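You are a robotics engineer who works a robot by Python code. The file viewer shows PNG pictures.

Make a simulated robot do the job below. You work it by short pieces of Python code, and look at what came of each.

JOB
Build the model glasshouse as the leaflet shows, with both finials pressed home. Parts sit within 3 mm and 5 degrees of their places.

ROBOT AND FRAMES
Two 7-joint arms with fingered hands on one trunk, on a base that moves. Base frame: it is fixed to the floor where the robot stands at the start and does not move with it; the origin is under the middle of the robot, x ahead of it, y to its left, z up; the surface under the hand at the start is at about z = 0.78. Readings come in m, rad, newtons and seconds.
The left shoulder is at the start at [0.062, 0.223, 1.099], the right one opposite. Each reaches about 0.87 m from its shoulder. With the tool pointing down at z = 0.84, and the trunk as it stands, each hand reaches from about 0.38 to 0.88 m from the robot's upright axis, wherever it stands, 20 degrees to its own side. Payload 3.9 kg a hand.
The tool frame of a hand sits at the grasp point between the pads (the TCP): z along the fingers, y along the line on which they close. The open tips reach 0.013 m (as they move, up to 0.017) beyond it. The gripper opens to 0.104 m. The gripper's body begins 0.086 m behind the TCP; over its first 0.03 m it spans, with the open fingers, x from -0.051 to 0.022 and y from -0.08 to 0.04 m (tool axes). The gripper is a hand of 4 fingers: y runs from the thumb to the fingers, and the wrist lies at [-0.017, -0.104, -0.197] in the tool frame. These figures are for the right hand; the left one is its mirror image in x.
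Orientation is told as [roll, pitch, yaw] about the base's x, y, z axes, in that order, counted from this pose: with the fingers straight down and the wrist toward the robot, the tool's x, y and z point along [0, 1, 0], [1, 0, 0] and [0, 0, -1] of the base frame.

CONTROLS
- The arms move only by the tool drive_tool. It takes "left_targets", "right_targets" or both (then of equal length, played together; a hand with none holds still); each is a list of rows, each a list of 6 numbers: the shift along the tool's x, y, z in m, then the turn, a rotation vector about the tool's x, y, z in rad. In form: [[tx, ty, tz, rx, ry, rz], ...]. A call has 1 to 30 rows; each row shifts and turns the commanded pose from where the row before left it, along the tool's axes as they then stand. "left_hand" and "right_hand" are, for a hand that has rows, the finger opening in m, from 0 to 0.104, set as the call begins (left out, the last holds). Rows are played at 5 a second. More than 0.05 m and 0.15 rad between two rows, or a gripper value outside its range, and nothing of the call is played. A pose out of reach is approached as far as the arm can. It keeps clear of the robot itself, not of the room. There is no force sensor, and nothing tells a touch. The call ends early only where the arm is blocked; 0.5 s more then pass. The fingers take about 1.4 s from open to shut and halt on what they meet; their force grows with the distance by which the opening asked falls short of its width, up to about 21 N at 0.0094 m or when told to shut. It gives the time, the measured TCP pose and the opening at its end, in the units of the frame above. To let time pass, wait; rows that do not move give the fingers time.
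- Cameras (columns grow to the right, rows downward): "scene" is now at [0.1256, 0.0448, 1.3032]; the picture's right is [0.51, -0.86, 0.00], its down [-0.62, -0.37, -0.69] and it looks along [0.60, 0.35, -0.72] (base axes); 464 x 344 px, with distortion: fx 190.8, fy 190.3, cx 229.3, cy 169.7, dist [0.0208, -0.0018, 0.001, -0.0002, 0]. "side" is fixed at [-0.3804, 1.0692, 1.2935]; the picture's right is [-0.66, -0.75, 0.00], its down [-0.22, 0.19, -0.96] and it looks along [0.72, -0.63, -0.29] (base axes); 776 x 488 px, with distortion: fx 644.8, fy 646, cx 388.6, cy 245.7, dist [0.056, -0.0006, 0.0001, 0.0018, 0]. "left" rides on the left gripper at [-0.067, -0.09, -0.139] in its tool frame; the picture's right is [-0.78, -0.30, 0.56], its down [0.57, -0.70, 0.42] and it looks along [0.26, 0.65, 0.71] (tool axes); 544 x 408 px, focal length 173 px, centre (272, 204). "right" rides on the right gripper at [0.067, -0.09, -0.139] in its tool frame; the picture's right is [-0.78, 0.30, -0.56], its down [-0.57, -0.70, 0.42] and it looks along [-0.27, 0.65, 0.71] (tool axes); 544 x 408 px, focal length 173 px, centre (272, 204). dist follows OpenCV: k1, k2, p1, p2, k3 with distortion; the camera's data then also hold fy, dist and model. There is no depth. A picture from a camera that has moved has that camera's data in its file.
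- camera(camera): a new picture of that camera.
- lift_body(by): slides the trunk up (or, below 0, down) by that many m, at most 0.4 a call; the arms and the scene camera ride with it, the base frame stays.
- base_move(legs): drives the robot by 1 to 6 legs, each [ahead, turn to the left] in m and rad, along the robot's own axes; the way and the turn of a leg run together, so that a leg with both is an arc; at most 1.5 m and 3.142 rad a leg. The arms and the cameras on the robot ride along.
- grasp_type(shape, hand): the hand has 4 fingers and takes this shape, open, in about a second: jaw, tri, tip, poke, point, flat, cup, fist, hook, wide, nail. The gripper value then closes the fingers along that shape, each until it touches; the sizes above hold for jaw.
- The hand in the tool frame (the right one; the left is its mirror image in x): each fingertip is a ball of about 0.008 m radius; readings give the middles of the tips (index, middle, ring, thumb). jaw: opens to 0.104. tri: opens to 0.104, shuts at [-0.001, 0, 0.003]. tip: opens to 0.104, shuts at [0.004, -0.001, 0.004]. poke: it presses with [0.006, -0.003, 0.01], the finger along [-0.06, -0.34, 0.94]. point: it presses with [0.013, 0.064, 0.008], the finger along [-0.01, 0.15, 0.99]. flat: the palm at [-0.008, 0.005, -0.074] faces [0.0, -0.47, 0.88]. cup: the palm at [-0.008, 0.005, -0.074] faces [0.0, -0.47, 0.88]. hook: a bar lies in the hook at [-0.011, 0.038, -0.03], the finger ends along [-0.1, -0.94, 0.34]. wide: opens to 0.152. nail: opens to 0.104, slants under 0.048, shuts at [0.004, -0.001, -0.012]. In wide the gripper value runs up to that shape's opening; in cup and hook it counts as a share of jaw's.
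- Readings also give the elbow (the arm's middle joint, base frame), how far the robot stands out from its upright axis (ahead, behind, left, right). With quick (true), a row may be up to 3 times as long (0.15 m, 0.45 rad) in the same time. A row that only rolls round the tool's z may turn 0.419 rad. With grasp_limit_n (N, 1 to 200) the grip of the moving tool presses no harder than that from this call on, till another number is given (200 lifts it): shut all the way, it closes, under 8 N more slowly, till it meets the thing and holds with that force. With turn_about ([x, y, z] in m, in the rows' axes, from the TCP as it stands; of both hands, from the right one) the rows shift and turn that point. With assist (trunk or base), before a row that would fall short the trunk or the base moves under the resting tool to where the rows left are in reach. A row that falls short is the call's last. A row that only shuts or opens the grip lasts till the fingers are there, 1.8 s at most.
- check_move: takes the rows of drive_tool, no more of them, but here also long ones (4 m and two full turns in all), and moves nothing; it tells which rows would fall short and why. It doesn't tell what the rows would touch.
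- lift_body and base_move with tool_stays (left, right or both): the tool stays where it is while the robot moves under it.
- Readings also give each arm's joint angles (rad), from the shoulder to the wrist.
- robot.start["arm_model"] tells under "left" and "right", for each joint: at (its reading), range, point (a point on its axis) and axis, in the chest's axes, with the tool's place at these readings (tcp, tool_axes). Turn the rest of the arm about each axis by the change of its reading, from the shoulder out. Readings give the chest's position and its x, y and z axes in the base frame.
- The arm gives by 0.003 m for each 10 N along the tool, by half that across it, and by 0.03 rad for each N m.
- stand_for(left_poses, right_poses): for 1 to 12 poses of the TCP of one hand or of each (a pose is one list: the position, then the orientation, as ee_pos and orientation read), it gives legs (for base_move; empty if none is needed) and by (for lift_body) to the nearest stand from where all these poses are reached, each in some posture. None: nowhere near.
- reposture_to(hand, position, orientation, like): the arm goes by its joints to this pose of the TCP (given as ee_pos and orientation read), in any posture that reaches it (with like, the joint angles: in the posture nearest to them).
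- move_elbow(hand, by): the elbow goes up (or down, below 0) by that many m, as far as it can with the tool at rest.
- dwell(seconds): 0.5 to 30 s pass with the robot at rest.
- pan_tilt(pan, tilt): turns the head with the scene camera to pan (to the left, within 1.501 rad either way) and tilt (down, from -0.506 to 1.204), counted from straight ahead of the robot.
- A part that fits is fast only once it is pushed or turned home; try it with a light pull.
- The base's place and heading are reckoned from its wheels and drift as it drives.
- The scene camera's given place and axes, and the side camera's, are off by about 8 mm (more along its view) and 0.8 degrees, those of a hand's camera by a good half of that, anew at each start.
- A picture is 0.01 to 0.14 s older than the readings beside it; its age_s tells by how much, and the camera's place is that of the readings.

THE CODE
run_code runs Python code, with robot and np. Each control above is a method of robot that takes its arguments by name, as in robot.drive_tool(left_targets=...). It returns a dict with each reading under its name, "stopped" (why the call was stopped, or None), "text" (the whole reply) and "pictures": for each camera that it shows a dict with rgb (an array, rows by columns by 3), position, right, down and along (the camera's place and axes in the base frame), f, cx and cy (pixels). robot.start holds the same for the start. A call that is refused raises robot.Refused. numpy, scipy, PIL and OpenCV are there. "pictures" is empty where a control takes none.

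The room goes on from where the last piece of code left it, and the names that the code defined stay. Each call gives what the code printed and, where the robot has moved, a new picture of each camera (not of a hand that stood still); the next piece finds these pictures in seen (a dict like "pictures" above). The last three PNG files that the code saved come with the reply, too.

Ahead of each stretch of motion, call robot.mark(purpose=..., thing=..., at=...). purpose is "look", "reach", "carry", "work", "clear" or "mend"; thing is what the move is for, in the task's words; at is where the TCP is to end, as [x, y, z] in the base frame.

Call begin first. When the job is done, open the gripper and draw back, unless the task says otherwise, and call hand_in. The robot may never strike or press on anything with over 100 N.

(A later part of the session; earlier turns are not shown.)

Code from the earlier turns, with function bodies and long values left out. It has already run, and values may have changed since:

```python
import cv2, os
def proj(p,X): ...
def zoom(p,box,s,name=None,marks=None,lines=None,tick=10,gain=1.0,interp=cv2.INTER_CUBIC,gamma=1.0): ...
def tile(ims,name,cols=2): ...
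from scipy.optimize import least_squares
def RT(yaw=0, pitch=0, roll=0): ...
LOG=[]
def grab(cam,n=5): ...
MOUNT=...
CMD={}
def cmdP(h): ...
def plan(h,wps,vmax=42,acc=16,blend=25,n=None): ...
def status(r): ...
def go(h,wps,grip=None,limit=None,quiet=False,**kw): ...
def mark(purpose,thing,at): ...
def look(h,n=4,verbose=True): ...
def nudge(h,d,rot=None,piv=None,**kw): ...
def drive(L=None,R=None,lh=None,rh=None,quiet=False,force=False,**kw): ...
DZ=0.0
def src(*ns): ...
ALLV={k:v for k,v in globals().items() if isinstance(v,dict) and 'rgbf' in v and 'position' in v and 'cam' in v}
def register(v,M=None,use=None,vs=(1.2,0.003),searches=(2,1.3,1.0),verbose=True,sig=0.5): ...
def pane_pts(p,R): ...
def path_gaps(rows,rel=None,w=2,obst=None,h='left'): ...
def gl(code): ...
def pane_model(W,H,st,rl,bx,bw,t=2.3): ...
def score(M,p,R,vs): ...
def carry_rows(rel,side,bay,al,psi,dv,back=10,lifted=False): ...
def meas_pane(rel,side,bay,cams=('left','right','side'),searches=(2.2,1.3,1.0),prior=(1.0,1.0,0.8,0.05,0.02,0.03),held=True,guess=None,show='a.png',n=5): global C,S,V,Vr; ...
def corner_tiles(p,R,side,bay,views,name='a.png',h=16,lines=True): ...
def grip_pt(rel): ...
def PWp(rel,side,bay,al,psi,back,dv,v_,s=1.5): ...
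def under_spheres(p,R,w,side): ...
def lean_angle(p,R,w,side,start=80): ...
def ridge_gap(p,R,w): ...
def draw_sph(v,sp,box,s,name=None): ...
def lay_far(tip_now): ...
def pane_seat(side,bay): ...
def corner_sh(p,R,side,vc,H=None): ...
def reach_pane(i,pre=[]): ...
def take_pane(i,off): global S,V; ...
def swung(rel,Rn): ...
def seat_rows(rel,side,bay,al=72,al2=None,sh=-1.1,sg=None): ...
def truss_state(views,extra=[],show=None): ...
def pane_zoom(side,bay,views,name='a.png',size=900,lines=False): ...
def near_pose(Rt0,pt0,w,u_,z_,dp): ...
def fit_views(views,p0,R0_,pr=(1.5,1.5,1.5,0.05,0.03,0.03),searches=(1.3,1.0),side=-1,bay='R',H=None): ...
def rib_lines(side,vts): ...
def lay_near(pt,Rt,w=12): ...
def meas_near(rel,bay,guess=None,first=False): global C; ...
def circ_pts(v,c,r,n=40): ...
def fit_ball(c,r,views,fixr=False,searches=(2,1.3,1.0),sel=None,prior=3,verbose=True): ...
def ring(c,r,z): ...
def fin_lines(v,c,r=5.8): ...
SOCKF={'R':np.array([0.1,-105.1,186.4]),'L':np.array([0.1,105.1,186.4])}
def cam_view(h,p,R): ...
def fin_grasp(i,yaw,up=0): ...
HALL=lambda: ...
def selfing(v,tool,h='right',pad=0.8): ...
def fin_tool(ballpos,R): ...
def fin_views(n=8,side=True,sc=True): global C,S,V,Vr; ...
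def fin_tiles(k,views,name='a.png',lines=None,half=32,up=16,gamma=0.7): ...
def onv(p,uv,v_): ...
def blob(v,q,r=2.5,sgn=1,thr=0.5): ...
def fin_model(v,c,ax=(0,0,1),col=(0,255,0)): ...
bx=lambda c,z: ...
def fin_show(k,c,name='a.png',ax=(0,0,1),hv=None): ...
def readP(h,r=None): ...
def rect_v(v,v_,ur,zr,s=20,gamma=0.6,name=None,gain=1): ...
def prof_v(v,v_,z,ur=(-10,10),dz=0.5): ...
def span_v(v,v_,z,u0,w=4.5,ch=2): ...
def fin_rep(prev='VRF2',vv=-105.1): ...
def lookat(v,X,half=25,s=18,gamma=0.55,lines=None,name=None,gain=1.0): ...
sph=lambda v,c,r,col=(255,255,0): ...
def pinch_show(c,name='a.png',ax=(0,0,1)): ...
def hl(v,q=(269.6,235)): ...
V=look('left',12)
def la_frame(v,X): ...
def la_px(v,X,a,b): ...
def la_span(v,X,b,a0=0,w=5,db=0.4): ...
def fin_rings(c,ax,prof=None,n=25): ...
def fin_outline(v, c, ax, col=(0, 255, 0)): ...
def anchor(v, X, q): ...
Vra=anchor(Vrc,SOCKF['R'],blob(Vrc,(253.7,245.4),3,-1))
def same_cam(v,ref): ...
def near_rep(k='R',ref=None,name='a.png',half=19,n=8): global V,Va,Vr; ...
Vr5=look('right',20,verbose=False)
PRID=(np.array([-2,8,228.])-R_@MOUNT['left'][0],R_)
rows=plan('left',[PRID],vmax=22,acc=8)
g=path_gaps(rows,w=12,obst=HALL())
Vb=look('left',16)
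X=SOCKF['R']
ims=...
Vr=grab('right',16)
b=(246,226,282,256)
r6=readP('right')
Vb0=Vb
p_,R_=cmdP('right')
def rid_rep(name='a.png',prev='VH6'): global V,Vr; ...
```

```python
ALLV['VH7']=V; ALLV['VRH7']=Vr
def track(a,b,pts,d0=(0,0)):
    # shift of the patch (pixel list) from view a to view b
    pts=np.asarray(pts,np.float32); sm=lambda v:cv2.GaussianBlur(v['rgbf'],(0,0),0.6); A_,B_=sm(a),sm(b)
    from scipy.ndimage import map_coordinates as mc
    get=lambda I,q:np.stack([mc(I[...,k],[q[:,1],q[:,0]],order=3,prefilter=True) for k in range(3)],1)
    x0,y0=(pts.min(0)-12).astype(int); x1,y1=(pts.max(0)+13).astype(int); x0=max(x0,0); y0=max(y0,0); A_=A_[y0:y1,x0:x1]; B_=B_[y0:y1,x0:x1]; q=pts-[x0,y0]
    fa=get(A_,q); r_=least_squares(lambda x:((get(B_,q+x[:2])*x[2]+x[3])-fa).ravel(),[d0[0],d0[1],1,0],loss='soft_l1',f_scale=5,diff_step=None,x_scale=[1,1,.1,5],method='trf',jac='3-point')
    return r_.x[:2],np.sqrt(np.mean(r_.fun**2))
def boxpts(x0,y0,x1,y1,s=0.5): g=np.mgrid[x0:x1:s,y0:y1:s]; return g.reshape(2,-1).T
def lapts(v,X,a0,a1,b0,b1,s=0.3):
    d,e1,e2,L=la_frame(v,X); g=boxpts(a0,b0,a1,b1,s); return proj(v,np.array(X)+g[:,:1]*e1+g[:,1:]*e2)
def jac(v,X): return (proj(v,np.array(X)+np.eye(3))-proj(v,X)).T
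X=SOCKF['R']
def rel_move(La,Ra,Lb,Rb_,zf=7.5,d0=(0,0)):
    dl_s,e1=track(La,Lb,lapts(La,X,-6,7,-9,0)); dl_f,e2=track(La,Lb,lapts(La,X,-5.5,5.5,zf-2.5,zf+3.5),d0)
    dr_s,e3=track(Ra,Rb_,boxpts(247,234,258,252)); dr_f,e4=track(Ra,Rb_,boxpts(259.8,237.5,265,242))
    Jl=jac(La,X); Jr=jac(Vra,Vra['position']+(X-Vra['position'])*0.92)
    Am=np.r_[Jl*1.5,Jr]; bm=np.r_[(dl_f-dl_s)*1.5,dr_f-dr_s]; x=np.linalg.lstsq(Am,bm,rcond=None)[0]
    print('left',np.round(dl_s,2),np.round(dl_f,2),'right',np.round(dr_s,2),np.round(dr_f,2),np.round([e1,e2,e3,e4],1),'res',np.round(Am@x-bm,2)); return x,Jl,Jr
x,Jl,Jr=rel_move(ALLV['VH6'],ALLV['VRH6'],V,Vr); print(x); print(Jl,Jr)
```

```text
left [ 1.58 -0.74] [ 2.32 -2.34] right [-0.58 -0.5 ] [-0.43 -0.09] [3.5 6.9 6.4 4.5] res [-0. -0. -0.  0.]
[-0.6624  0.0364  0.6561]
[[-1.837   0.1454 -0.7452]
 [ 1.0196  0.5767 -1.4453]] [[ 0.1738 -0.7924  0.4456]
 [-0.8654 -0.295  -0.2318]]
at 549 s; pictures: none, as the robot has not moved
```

```python
nudge('right',[0.1,-1.1,0.1],vmax=1.5,acc=1.5)
rid_rep(prev='VH7')
x,_,_=rel_move(ALLV['VH6'],ALLV['VRH6'],V,Vr,d0=(2,-2)); print('tip vs hole',x+[0.45,1.25,-0.3])
```

```text
t 549.9 stopped None chest z 1.1542
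  left cmd [121.9 -92.4 147. ] read-cmd [-0.5  0.8 -0.7] mrad [-1.  1. -1.] grip 0.0101 q [ 1.25  0.92 -1.21  1.48  2.16 -0.48 -0.74]
  right cmd [  -0.4 -110.9  209.2] read-cmd [0.2 1.7 0.8] mrad [-4. -0.  5.] grip 0.005 q [ 1.53  0.83 -1.33  2.01  1.02 -1.58  1.71]
dread [-1.51 -0.18  2.4 ] left [121.47 -91.53 146.27] hl [269.5044 236.2201] [-0.0003, -0.0118, 0.003] 0.005
left [ 1.6  -0.83] [ 1.18 -3.73] right [-1.87 -0.44] [-0.43 -0.08] [3.9 6.2 7.3 4.2] res [-0.01 -0.   -0.01  0.02]
tip vs hole [0.0735 0.0798 0.9714]
at 550 s; pictures: scene, side, a.png, b.png
```

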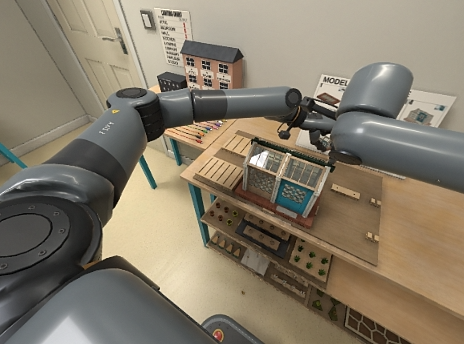

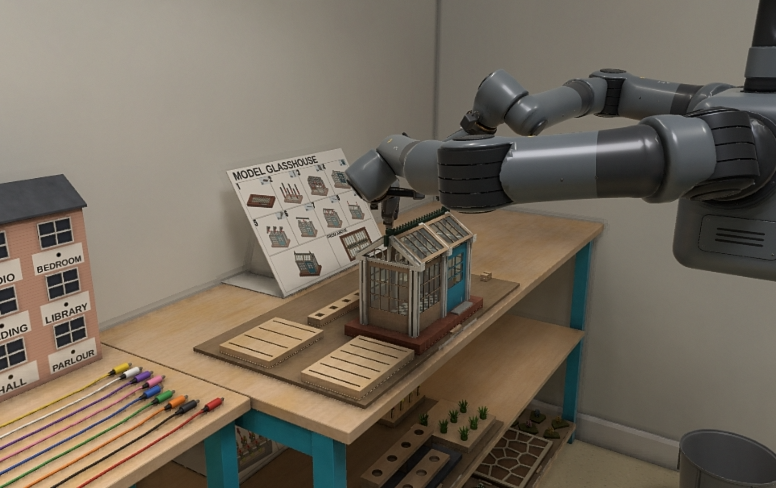

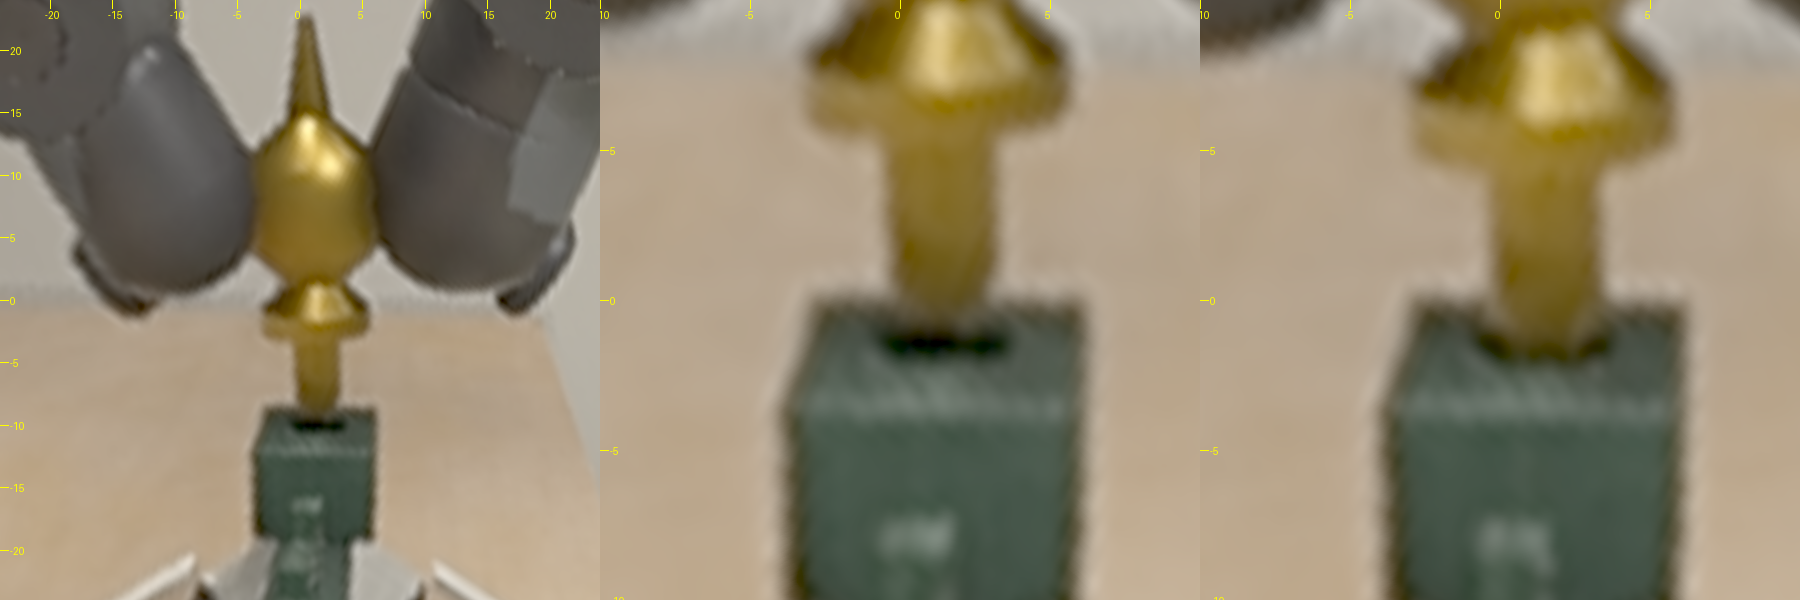

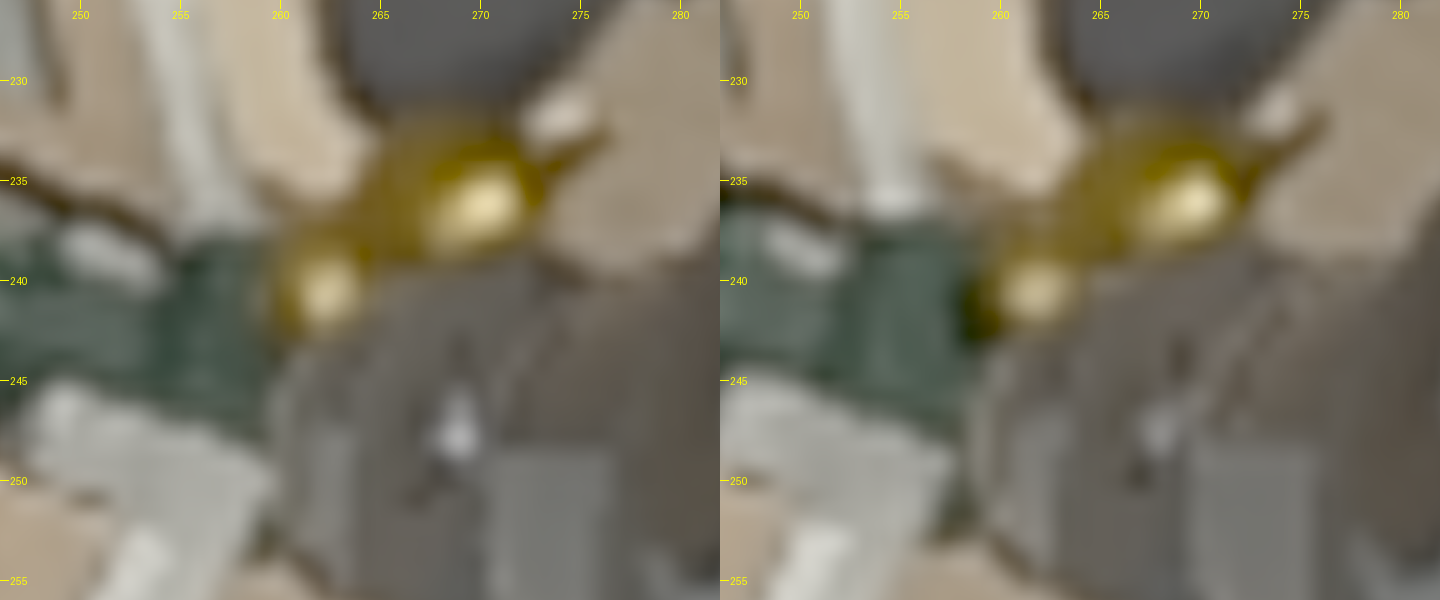

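```python
ALLV['VH8']=V; ALLV['VRH8']=Vr
def lift(by,quiet=False):
    global DZ
    r=robot.lift_body(by=by/1000); DZ+=by/1000
    for h in CMD: CMD[h]=(CMD[h][0]+[0,0,by],CMD[h][1])
    status(r); return r
mark('work','finial',cmdP('right')[0]+[0,0,-4])
lift(-4)
V=grab('left',12); Vb1=dict(Vb0); Vb1['position']=Vb0['position']+[0,0,-4]; Vb0=Vb1
rid_rep(prev='VH8')
```

```text
t 550.7 stopped None chest z 1.1542
  left cmd [121.9 -92.4 143. ] read-cmd [-0.5  0.8 -0.7] mrad [-2.  1. -1.] grip 0.0101 q [ 1.25  0.91 -1.2   1.48  2.16 -0.47 -0.74]
  right cmd [  -0.4 -110.9  205.2] read-cmd [-0.7  0.8  1.3] mrad [-4. -0.  5.] grip 0.005 q [ 1.53  0.83 -1.33  2.02  1.02 -1.58  1.72]
dread [-2.4  -1.06 -1.1 ] left [121.47 -91.53 142.27] hl [269.5219 235.3217] [0.0009, -0.0084, 0.0022] 0.005
at 551 s; pictures: scene, right, left, side, a.png, b.png
```

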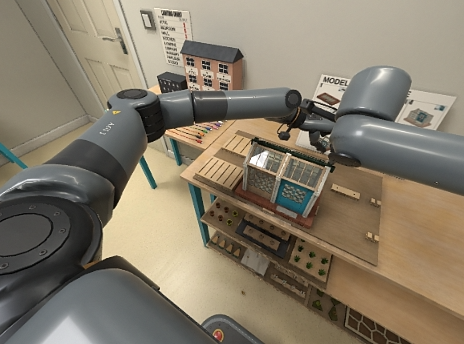

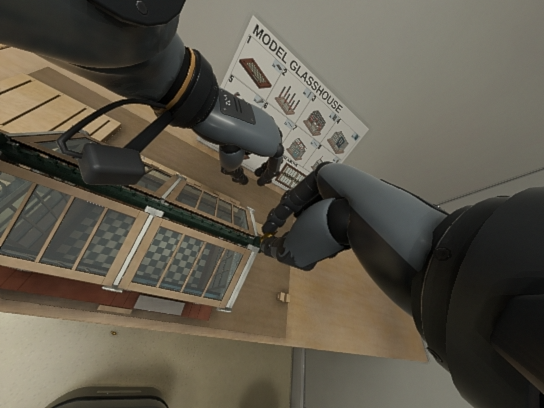

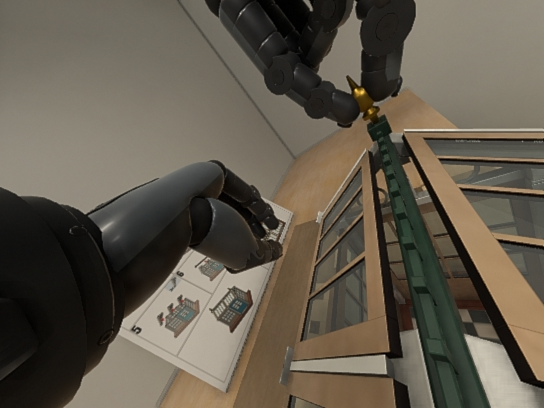

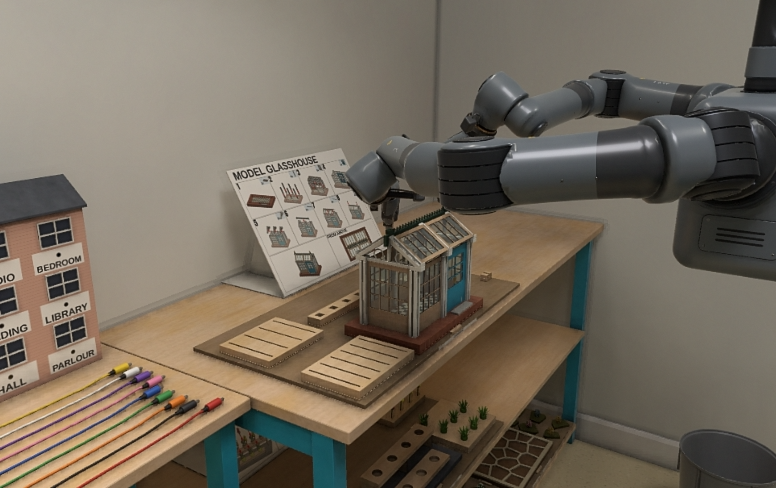

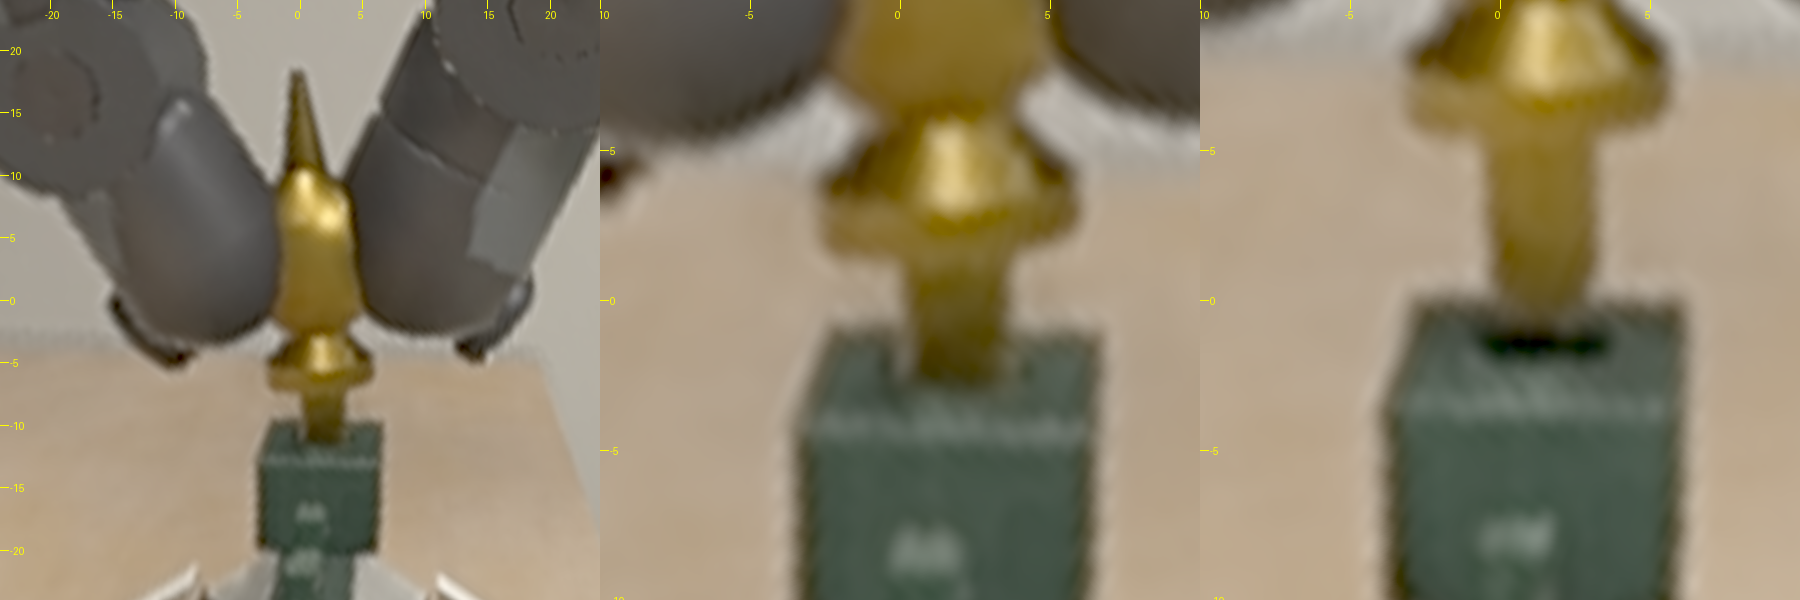

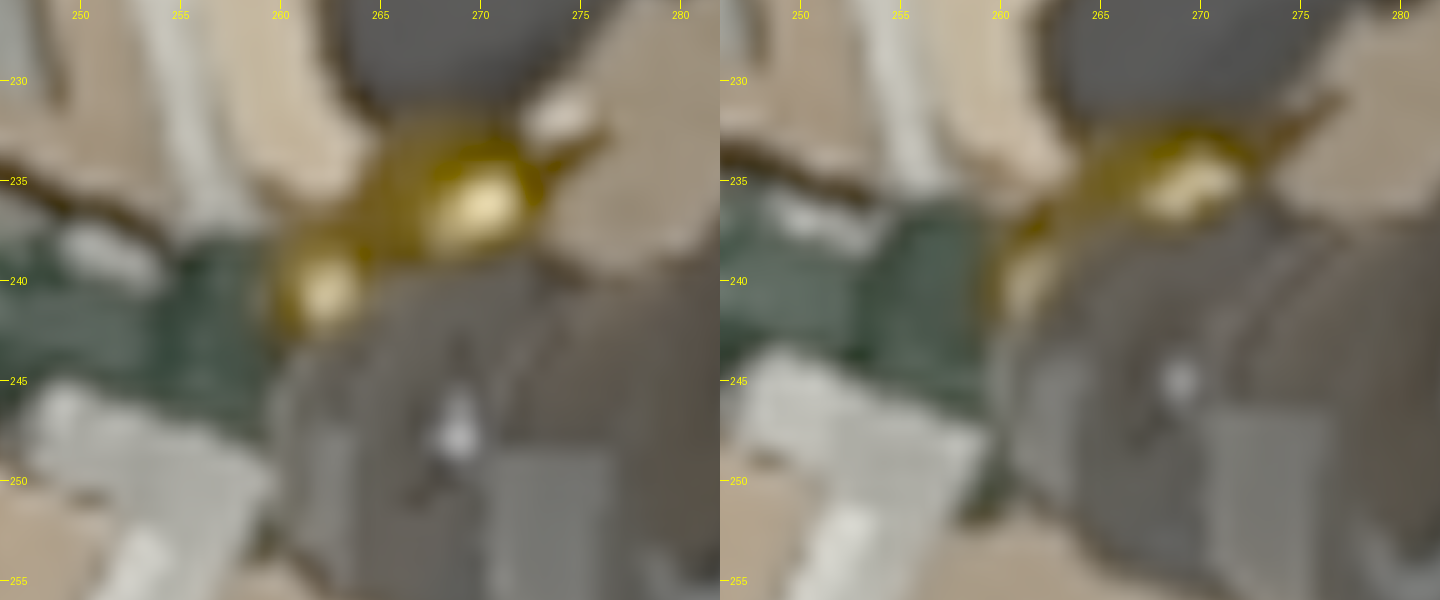

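```python
ALLV['VH9']=V; ALLV['VRH9']=Vr; print(LOG[-1]['text'])
mark('work','finial',cmdP('right')[0]+[-0.3,0.3,-2])
nudge('right',[-0.3,0.3,-2],vmax=1,acc=1.5,grip=0,limit=7)
rid_rep(prev='VH9')
```

```text
clock: 550.7
left_ee_pos: [0.6082, 0.2029, 0.9542]
left_orientation: [-0.002, -0.49, -0.828]
left_grip_width: 0.0101
left_shape: tri
left_fingertips: [[-0.008, 0.0139, 0.0035], [0.0113, 0.0136, 0.0043], [0.0303, -0.0071, -0.0531], [0.0006, -0.0137, 0.0032]]
left_joint angles: [1.248, 0.911, -1.204, 1.475, 2.161, -0.473, -0.742]
left_elbow: [0.1629, 0.4451, 1.1424]
right_ee_pos: [0.4961, 0.1501, 1.0184]
right_orientation: [-0.004, -0.001, 0.085]
right_grip_width: 0.005
right_shape: tip
right_fingertips: [[0.0069, 0.008, 0.0039], [-0.0113, -0.003, -0.0554], [-0.0298, -0.0056, -0.0612], [0.0009, -0.0084, 0.0022]]
right_joint angles: [1.527, 0.831, -1.332, 2.016, 1.016, -1.576, 1.716]
right_elbow: [0.3887, -0.228, 1.2064]
trunk travel left (down, up): [-0.606, 0.334]
robot x, y, heading: [-0.0498, -0.0057, 0.288]
stands out: [0.735, 0.242, 0.444, 0.396]
chest position: [-0.0471, -0.0068, 1.1542]
chest axes: [[0.959, 0.2834, -0.0002], [-0.2834, 0.959, -0.0001], [0.0001, 0.0001, 1.0]]
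head pan, tilt: [0.534, 0.805]
t 551.9 stopped None chest z 1.1542
  left cmd [121.9 -92.4 143. ] read-cmd [-0.4  0.8 -0.7] mrad [-2.  1. -1.] grip 0.0101 q [ 1.25  0.91 -1.2   1.48  2.16 -0.47 -0.74]
  right cmd [  -0.7 -110.6  203.2] read-cmd [-0.5  0.3  2.1] mrad [-5. -2.  5.] grip 0.0035 q [ 1.52  0.83 -1.33  2.02  1.01 -1.58  1.72]
dread [-2.55 -1.22 -2.3 ] left [121.57 -91.56 142.27] hl [269.3461 236.0697] [-0.0002, -0.0092, 0.0017] 0.0035
at 553 s; pictures: scene, side, a.png, b.png
```

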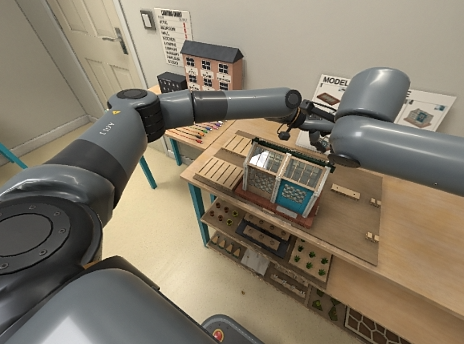

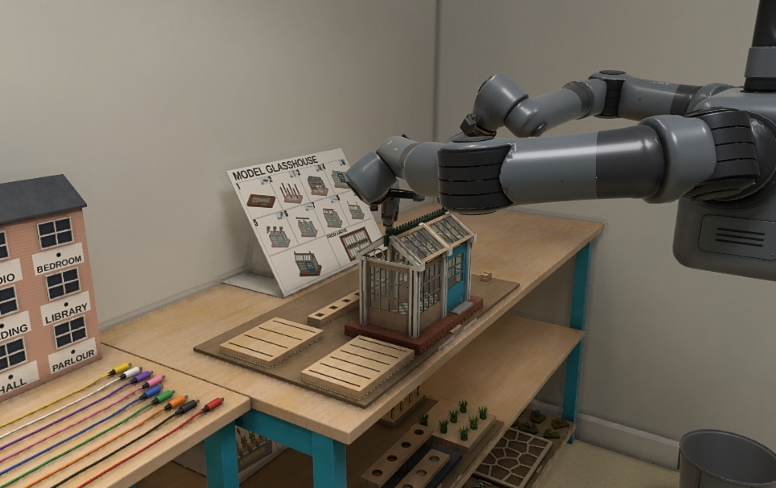

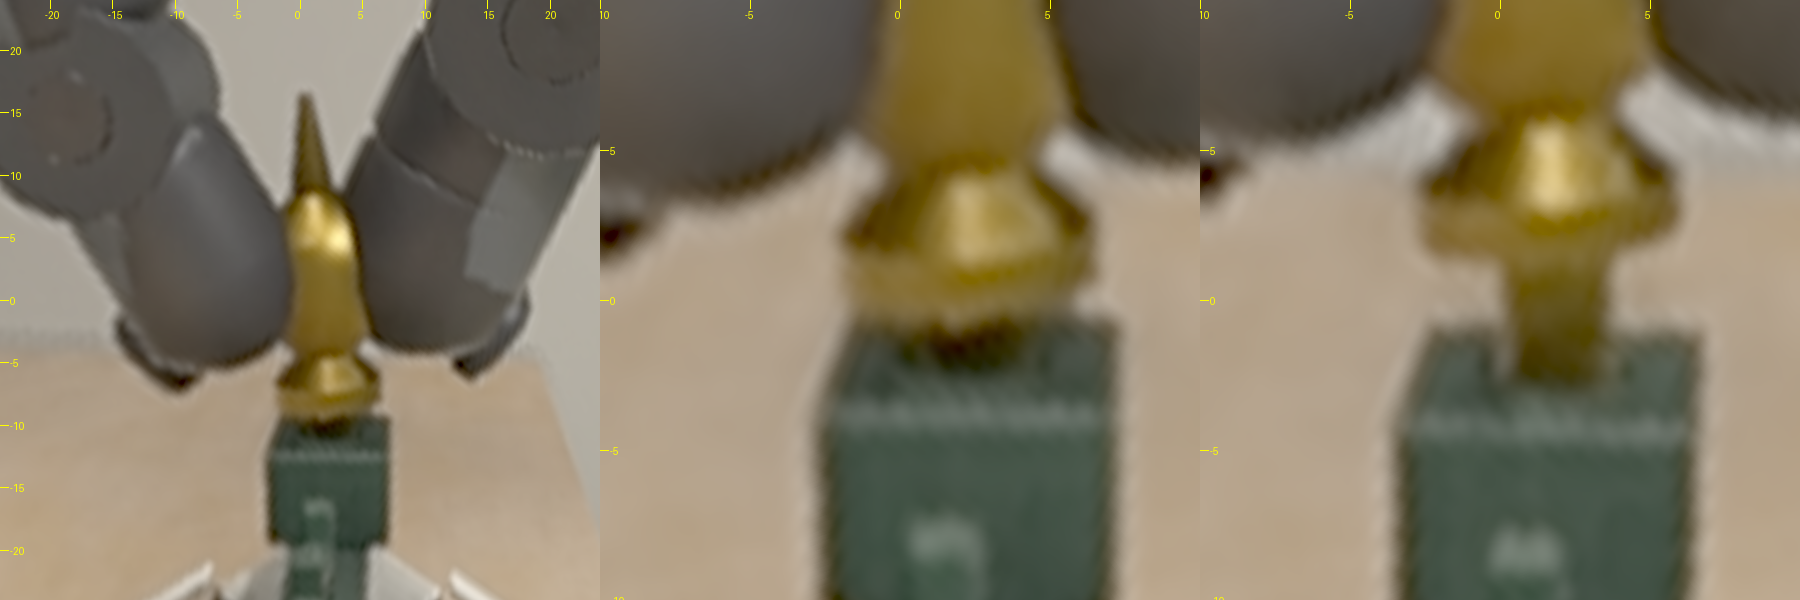

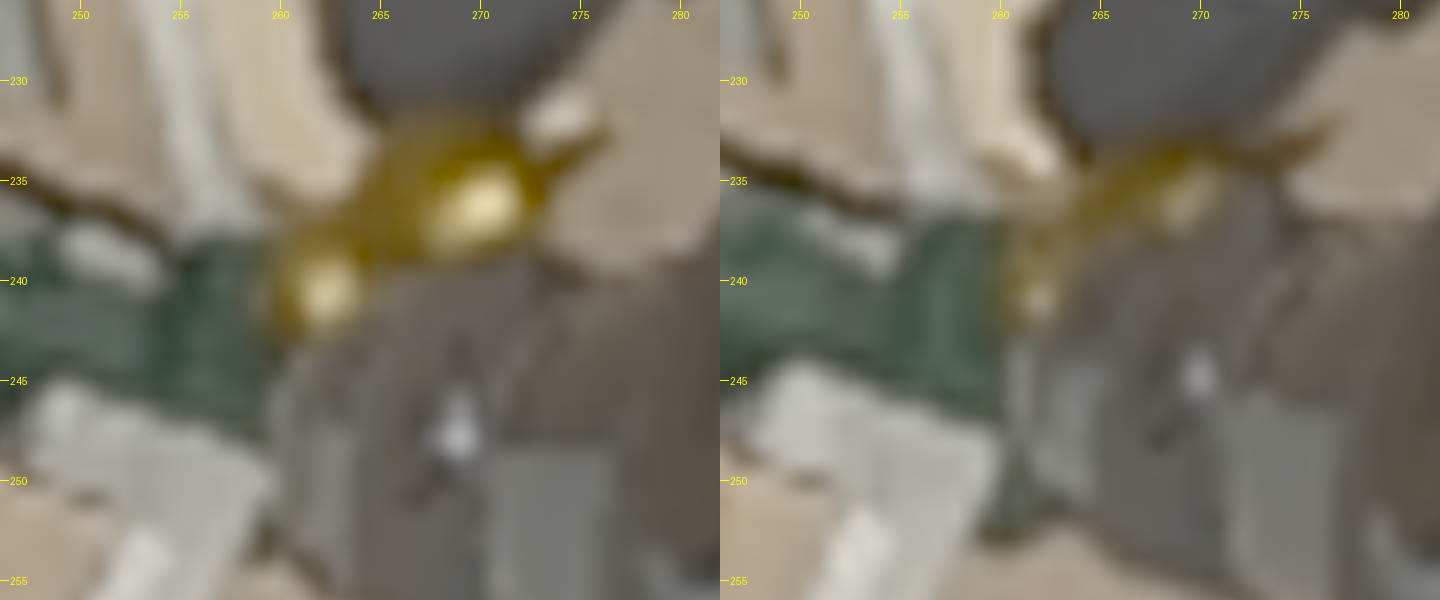

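```python
ALLV['VH10']=V; ALLV['VRH10']=Vr; print(Vr['read']['right_fingertips'])
nudge('right',[0.4,0,-2.5],vmax=1.2,acc=1.5,grip=0,limit=5)
rid_rep(prev='VH10'); print(Vr['read']['right_fingertips'])
```

```text
[[0.007, 0.0072, 0.0049], [-0.0106, -0.0016, -0.0565], [-0.03, -0.005, -0.0641], [-0.0002, -0.0092, 0.0017]]
t 554.4 stopped None chest z 1.1542
  left cmd [121.9 -92.4 143. ] read-cmd [-0.6  0.9 -0.6] mrad [-2.  1. -1.] grip 0.0101 q [ 1.25  0.91 -1.2   1.48  2.16 -0.47 -0.74]
  right cmd [  -0.3 -110.6  200.7] read-cmd [ 0.1 -0.1  2.7] mrad [-5. -2.  5.] grip 0.0018 q [ 1.52  0.83 -1.34  2.02  1.01 -1.57  1.72]
dread [-1.53 -1.63 -4.2 ] left [121.38 -91.5  142.37] hl [268.2908 236.7746] [-0.0002, -0.0096, 0.0028] 0.0018
[[0.007, 0.0072, 0.0049], [-0.0109, -0.0018, -0.0555], [-0.03, -0.005, -0.0641], [-0.0002, -0.0096, 0.0028]]
at 555 s; pictures: scene, side, a.png, b.png
```

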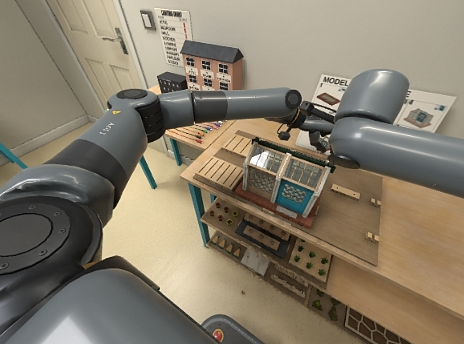

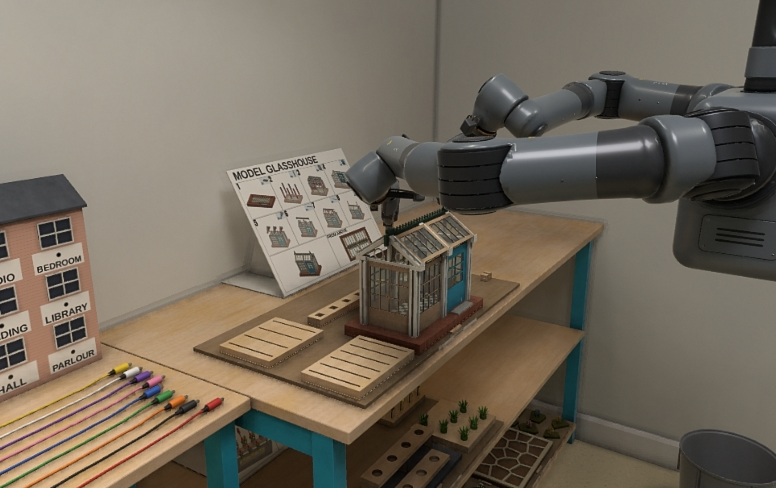

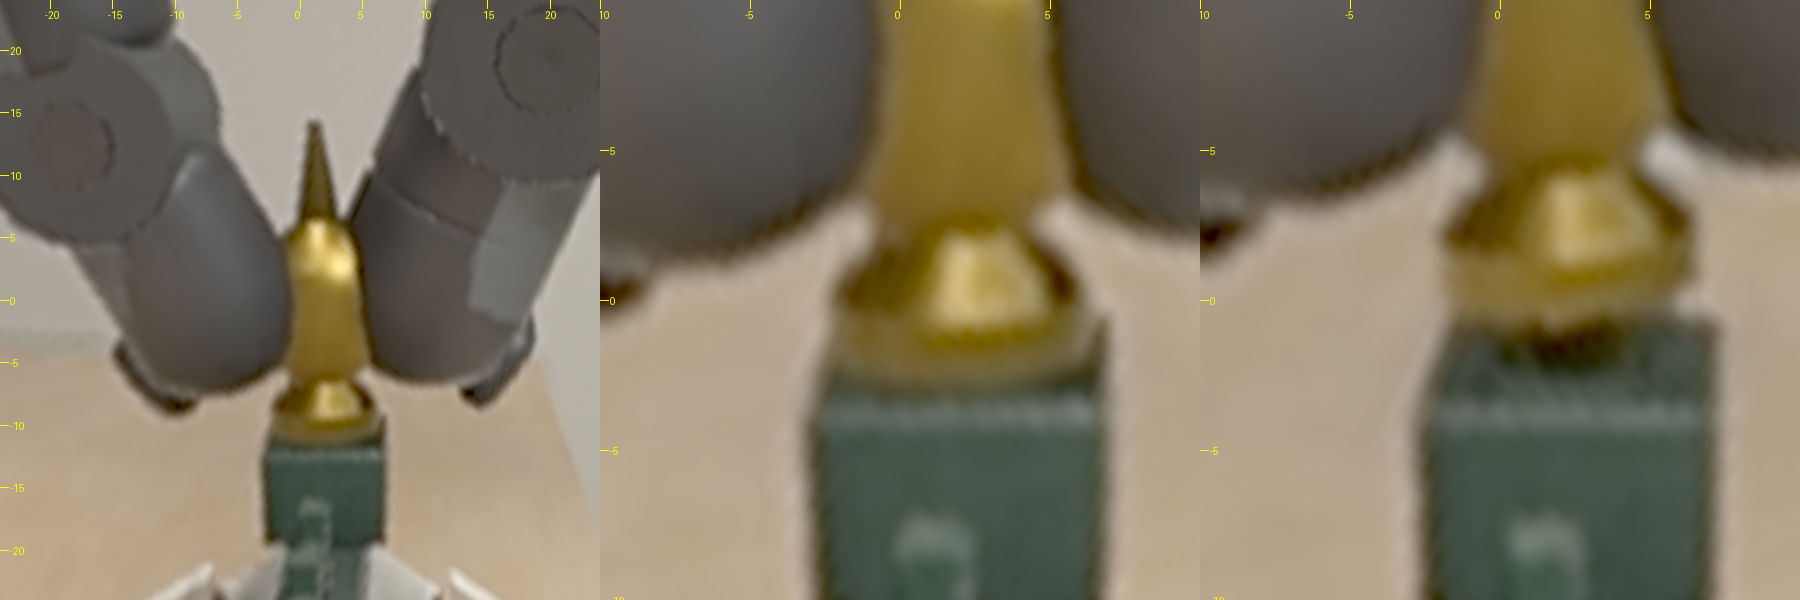

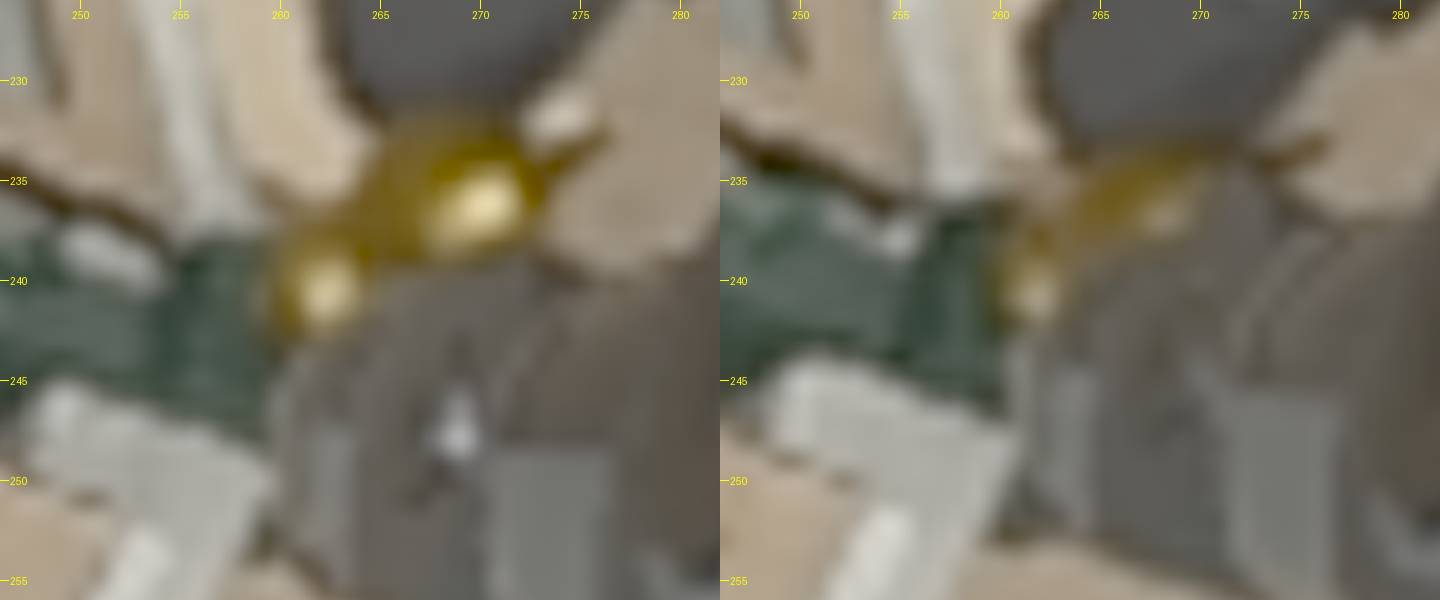

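```python
ALLV['VH11']=V; ALLV['VRH11']=Vr
mark('work','finial',cmdP('right')[0]+[0.2,0,-3])
nudge('right',[0.2,0,-3],vmax=1.2,acc=1.5)
rid_rep(prev='VH11'); print(Vr['read']['right_fingertips'])
```

```text
t 556.0 stopped None chest z 1.1542
  left cmd [121.9 -92.4 143. ] read-cmd [-0.8  0.8 -0.5] mrad [-2.  1. -1.] grip 0.0101 q [ 1.25  0.91 -1.2   1.48  2.16 -0.47 -0.74]
  right cmd [  -0.1 -110.6  197.7] read-cmd [-1.4  0.9  3.5] mrad [-1. -3.  6.] grip 0.0012 q [ 1.52  0.83 -1.34  2.02  1.   -1.57  1.72]
dread [-2.8  -0.63 -6.4 ] left [121.16 -91.54 142.47] hl [268.3236 236.7601] [-0.0002, -0.0096, 0.0028] 0.0012
[[0.007, 0.0072, 0.0049], [-0.0109, -0.0018, -0.0555], [-0.0302, -0.0049, -0.0629], [-0.0002, -0.0096, 0.0028]]
at 556 s; pictures: scene, side, a.png, b.png
```

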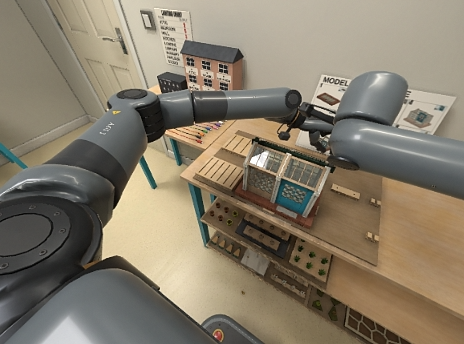

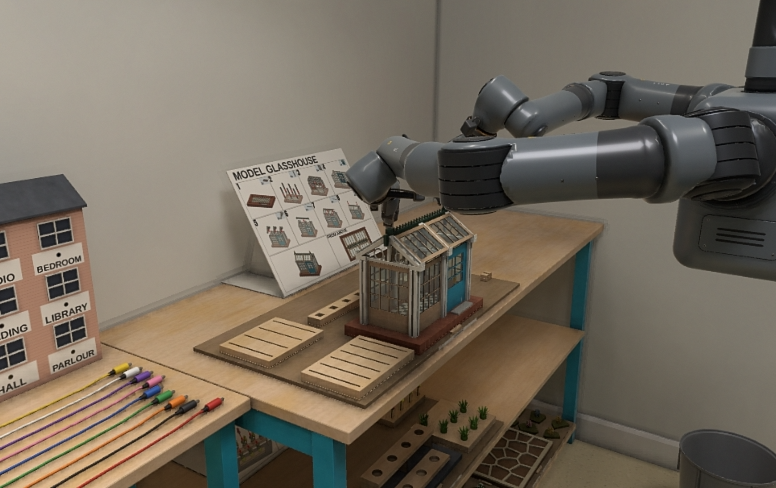

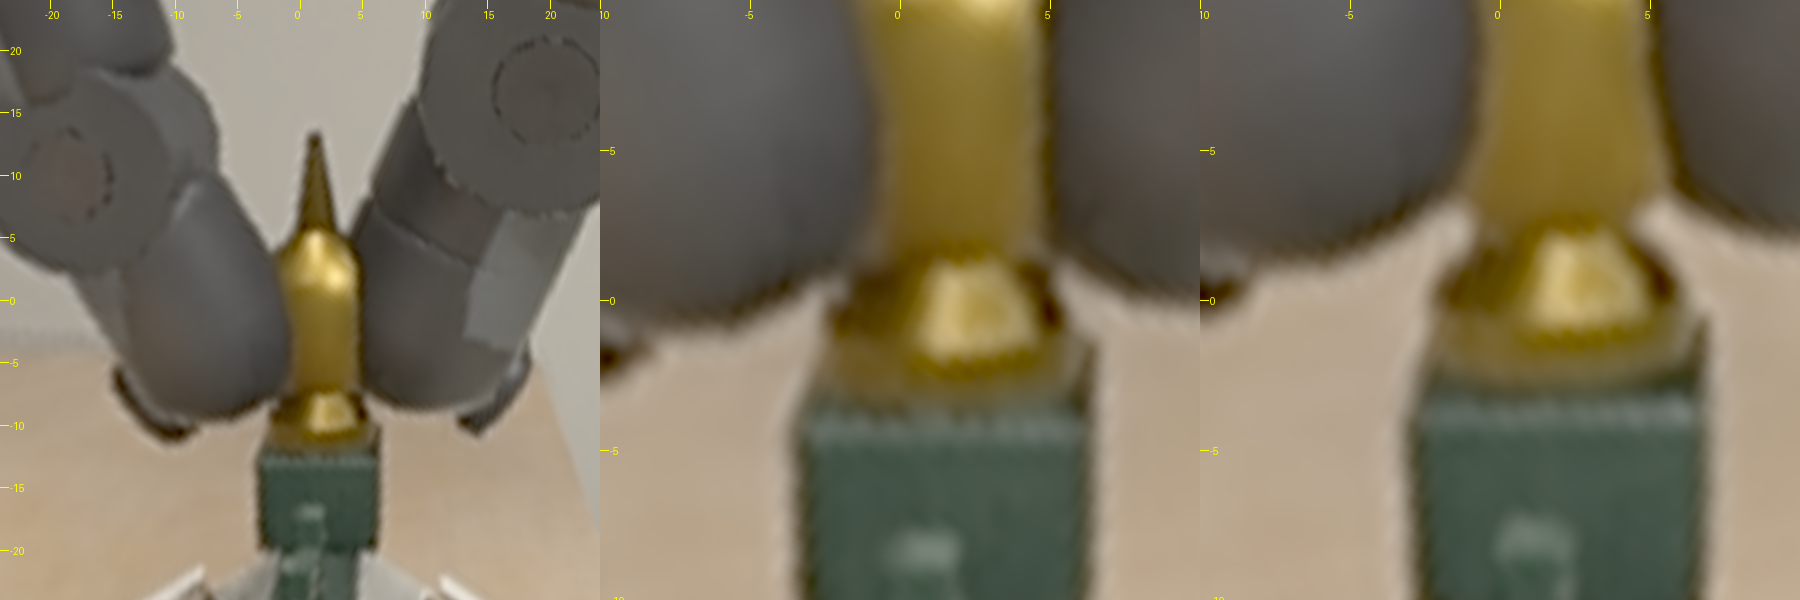

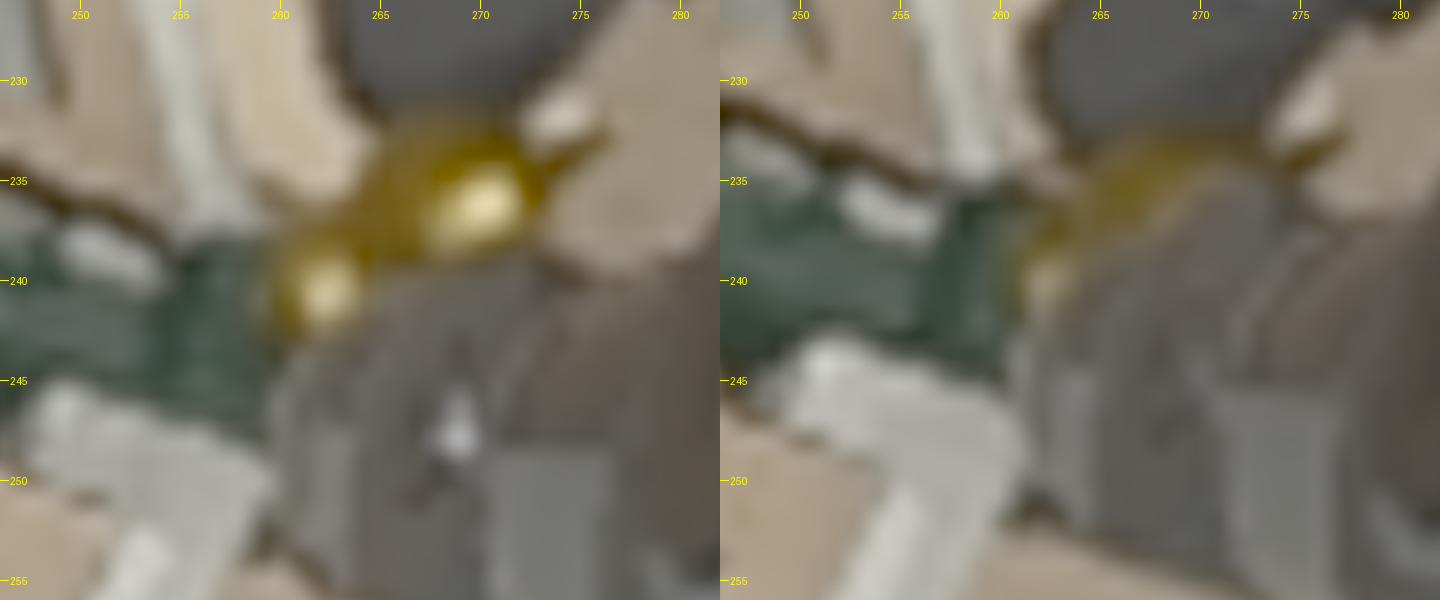

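```python
ALLV['VH12']=V; ALLV['VRH12']=Vr
mark('work','finial',cmdP('right')[0]+[0,0,6])
nudge('right',[0,0,6],vmax=1.5,acc=1.5)
rid_rep(prev='VH12'); print(Vr['read']['right_fingertips'])
```

```text
t 557.4 stopped None chest z 1.1541
  left cmd [121.9 -92.4 143. ] read-cmd [-0.4  0.8 -0.6] mrad [-2.  1. -1.] grip 0.0101 q [ 1.25  0.91 -1.2   1.48  2.16 -0.47 -0.74]
  right cmd [  -0.1 -110.6  203.7] read-cmd [0.7 0.7 1.1] mrad [-4.  1.  6.] grip 0.0011 q [ 1.52  0.83 -1.33  2.01  1.01 -1.58  1.72]
dread [-0.76 -0.82 -2.8 ] left [121.57 -91.56 142.37] hl [268.4177 236.6717] [-0.0002, -0.0096, 0.0028] 0.0011
[[0.007, 0.0072, 0.0049], [-0.0109, -0.0018, -0.0555], [-0.0302, -0.0049, -0.0629], [-0.0002, -0.0096, 0.0028]]
at 557 s; pictures: scene, right, side, a.png, b.png
```

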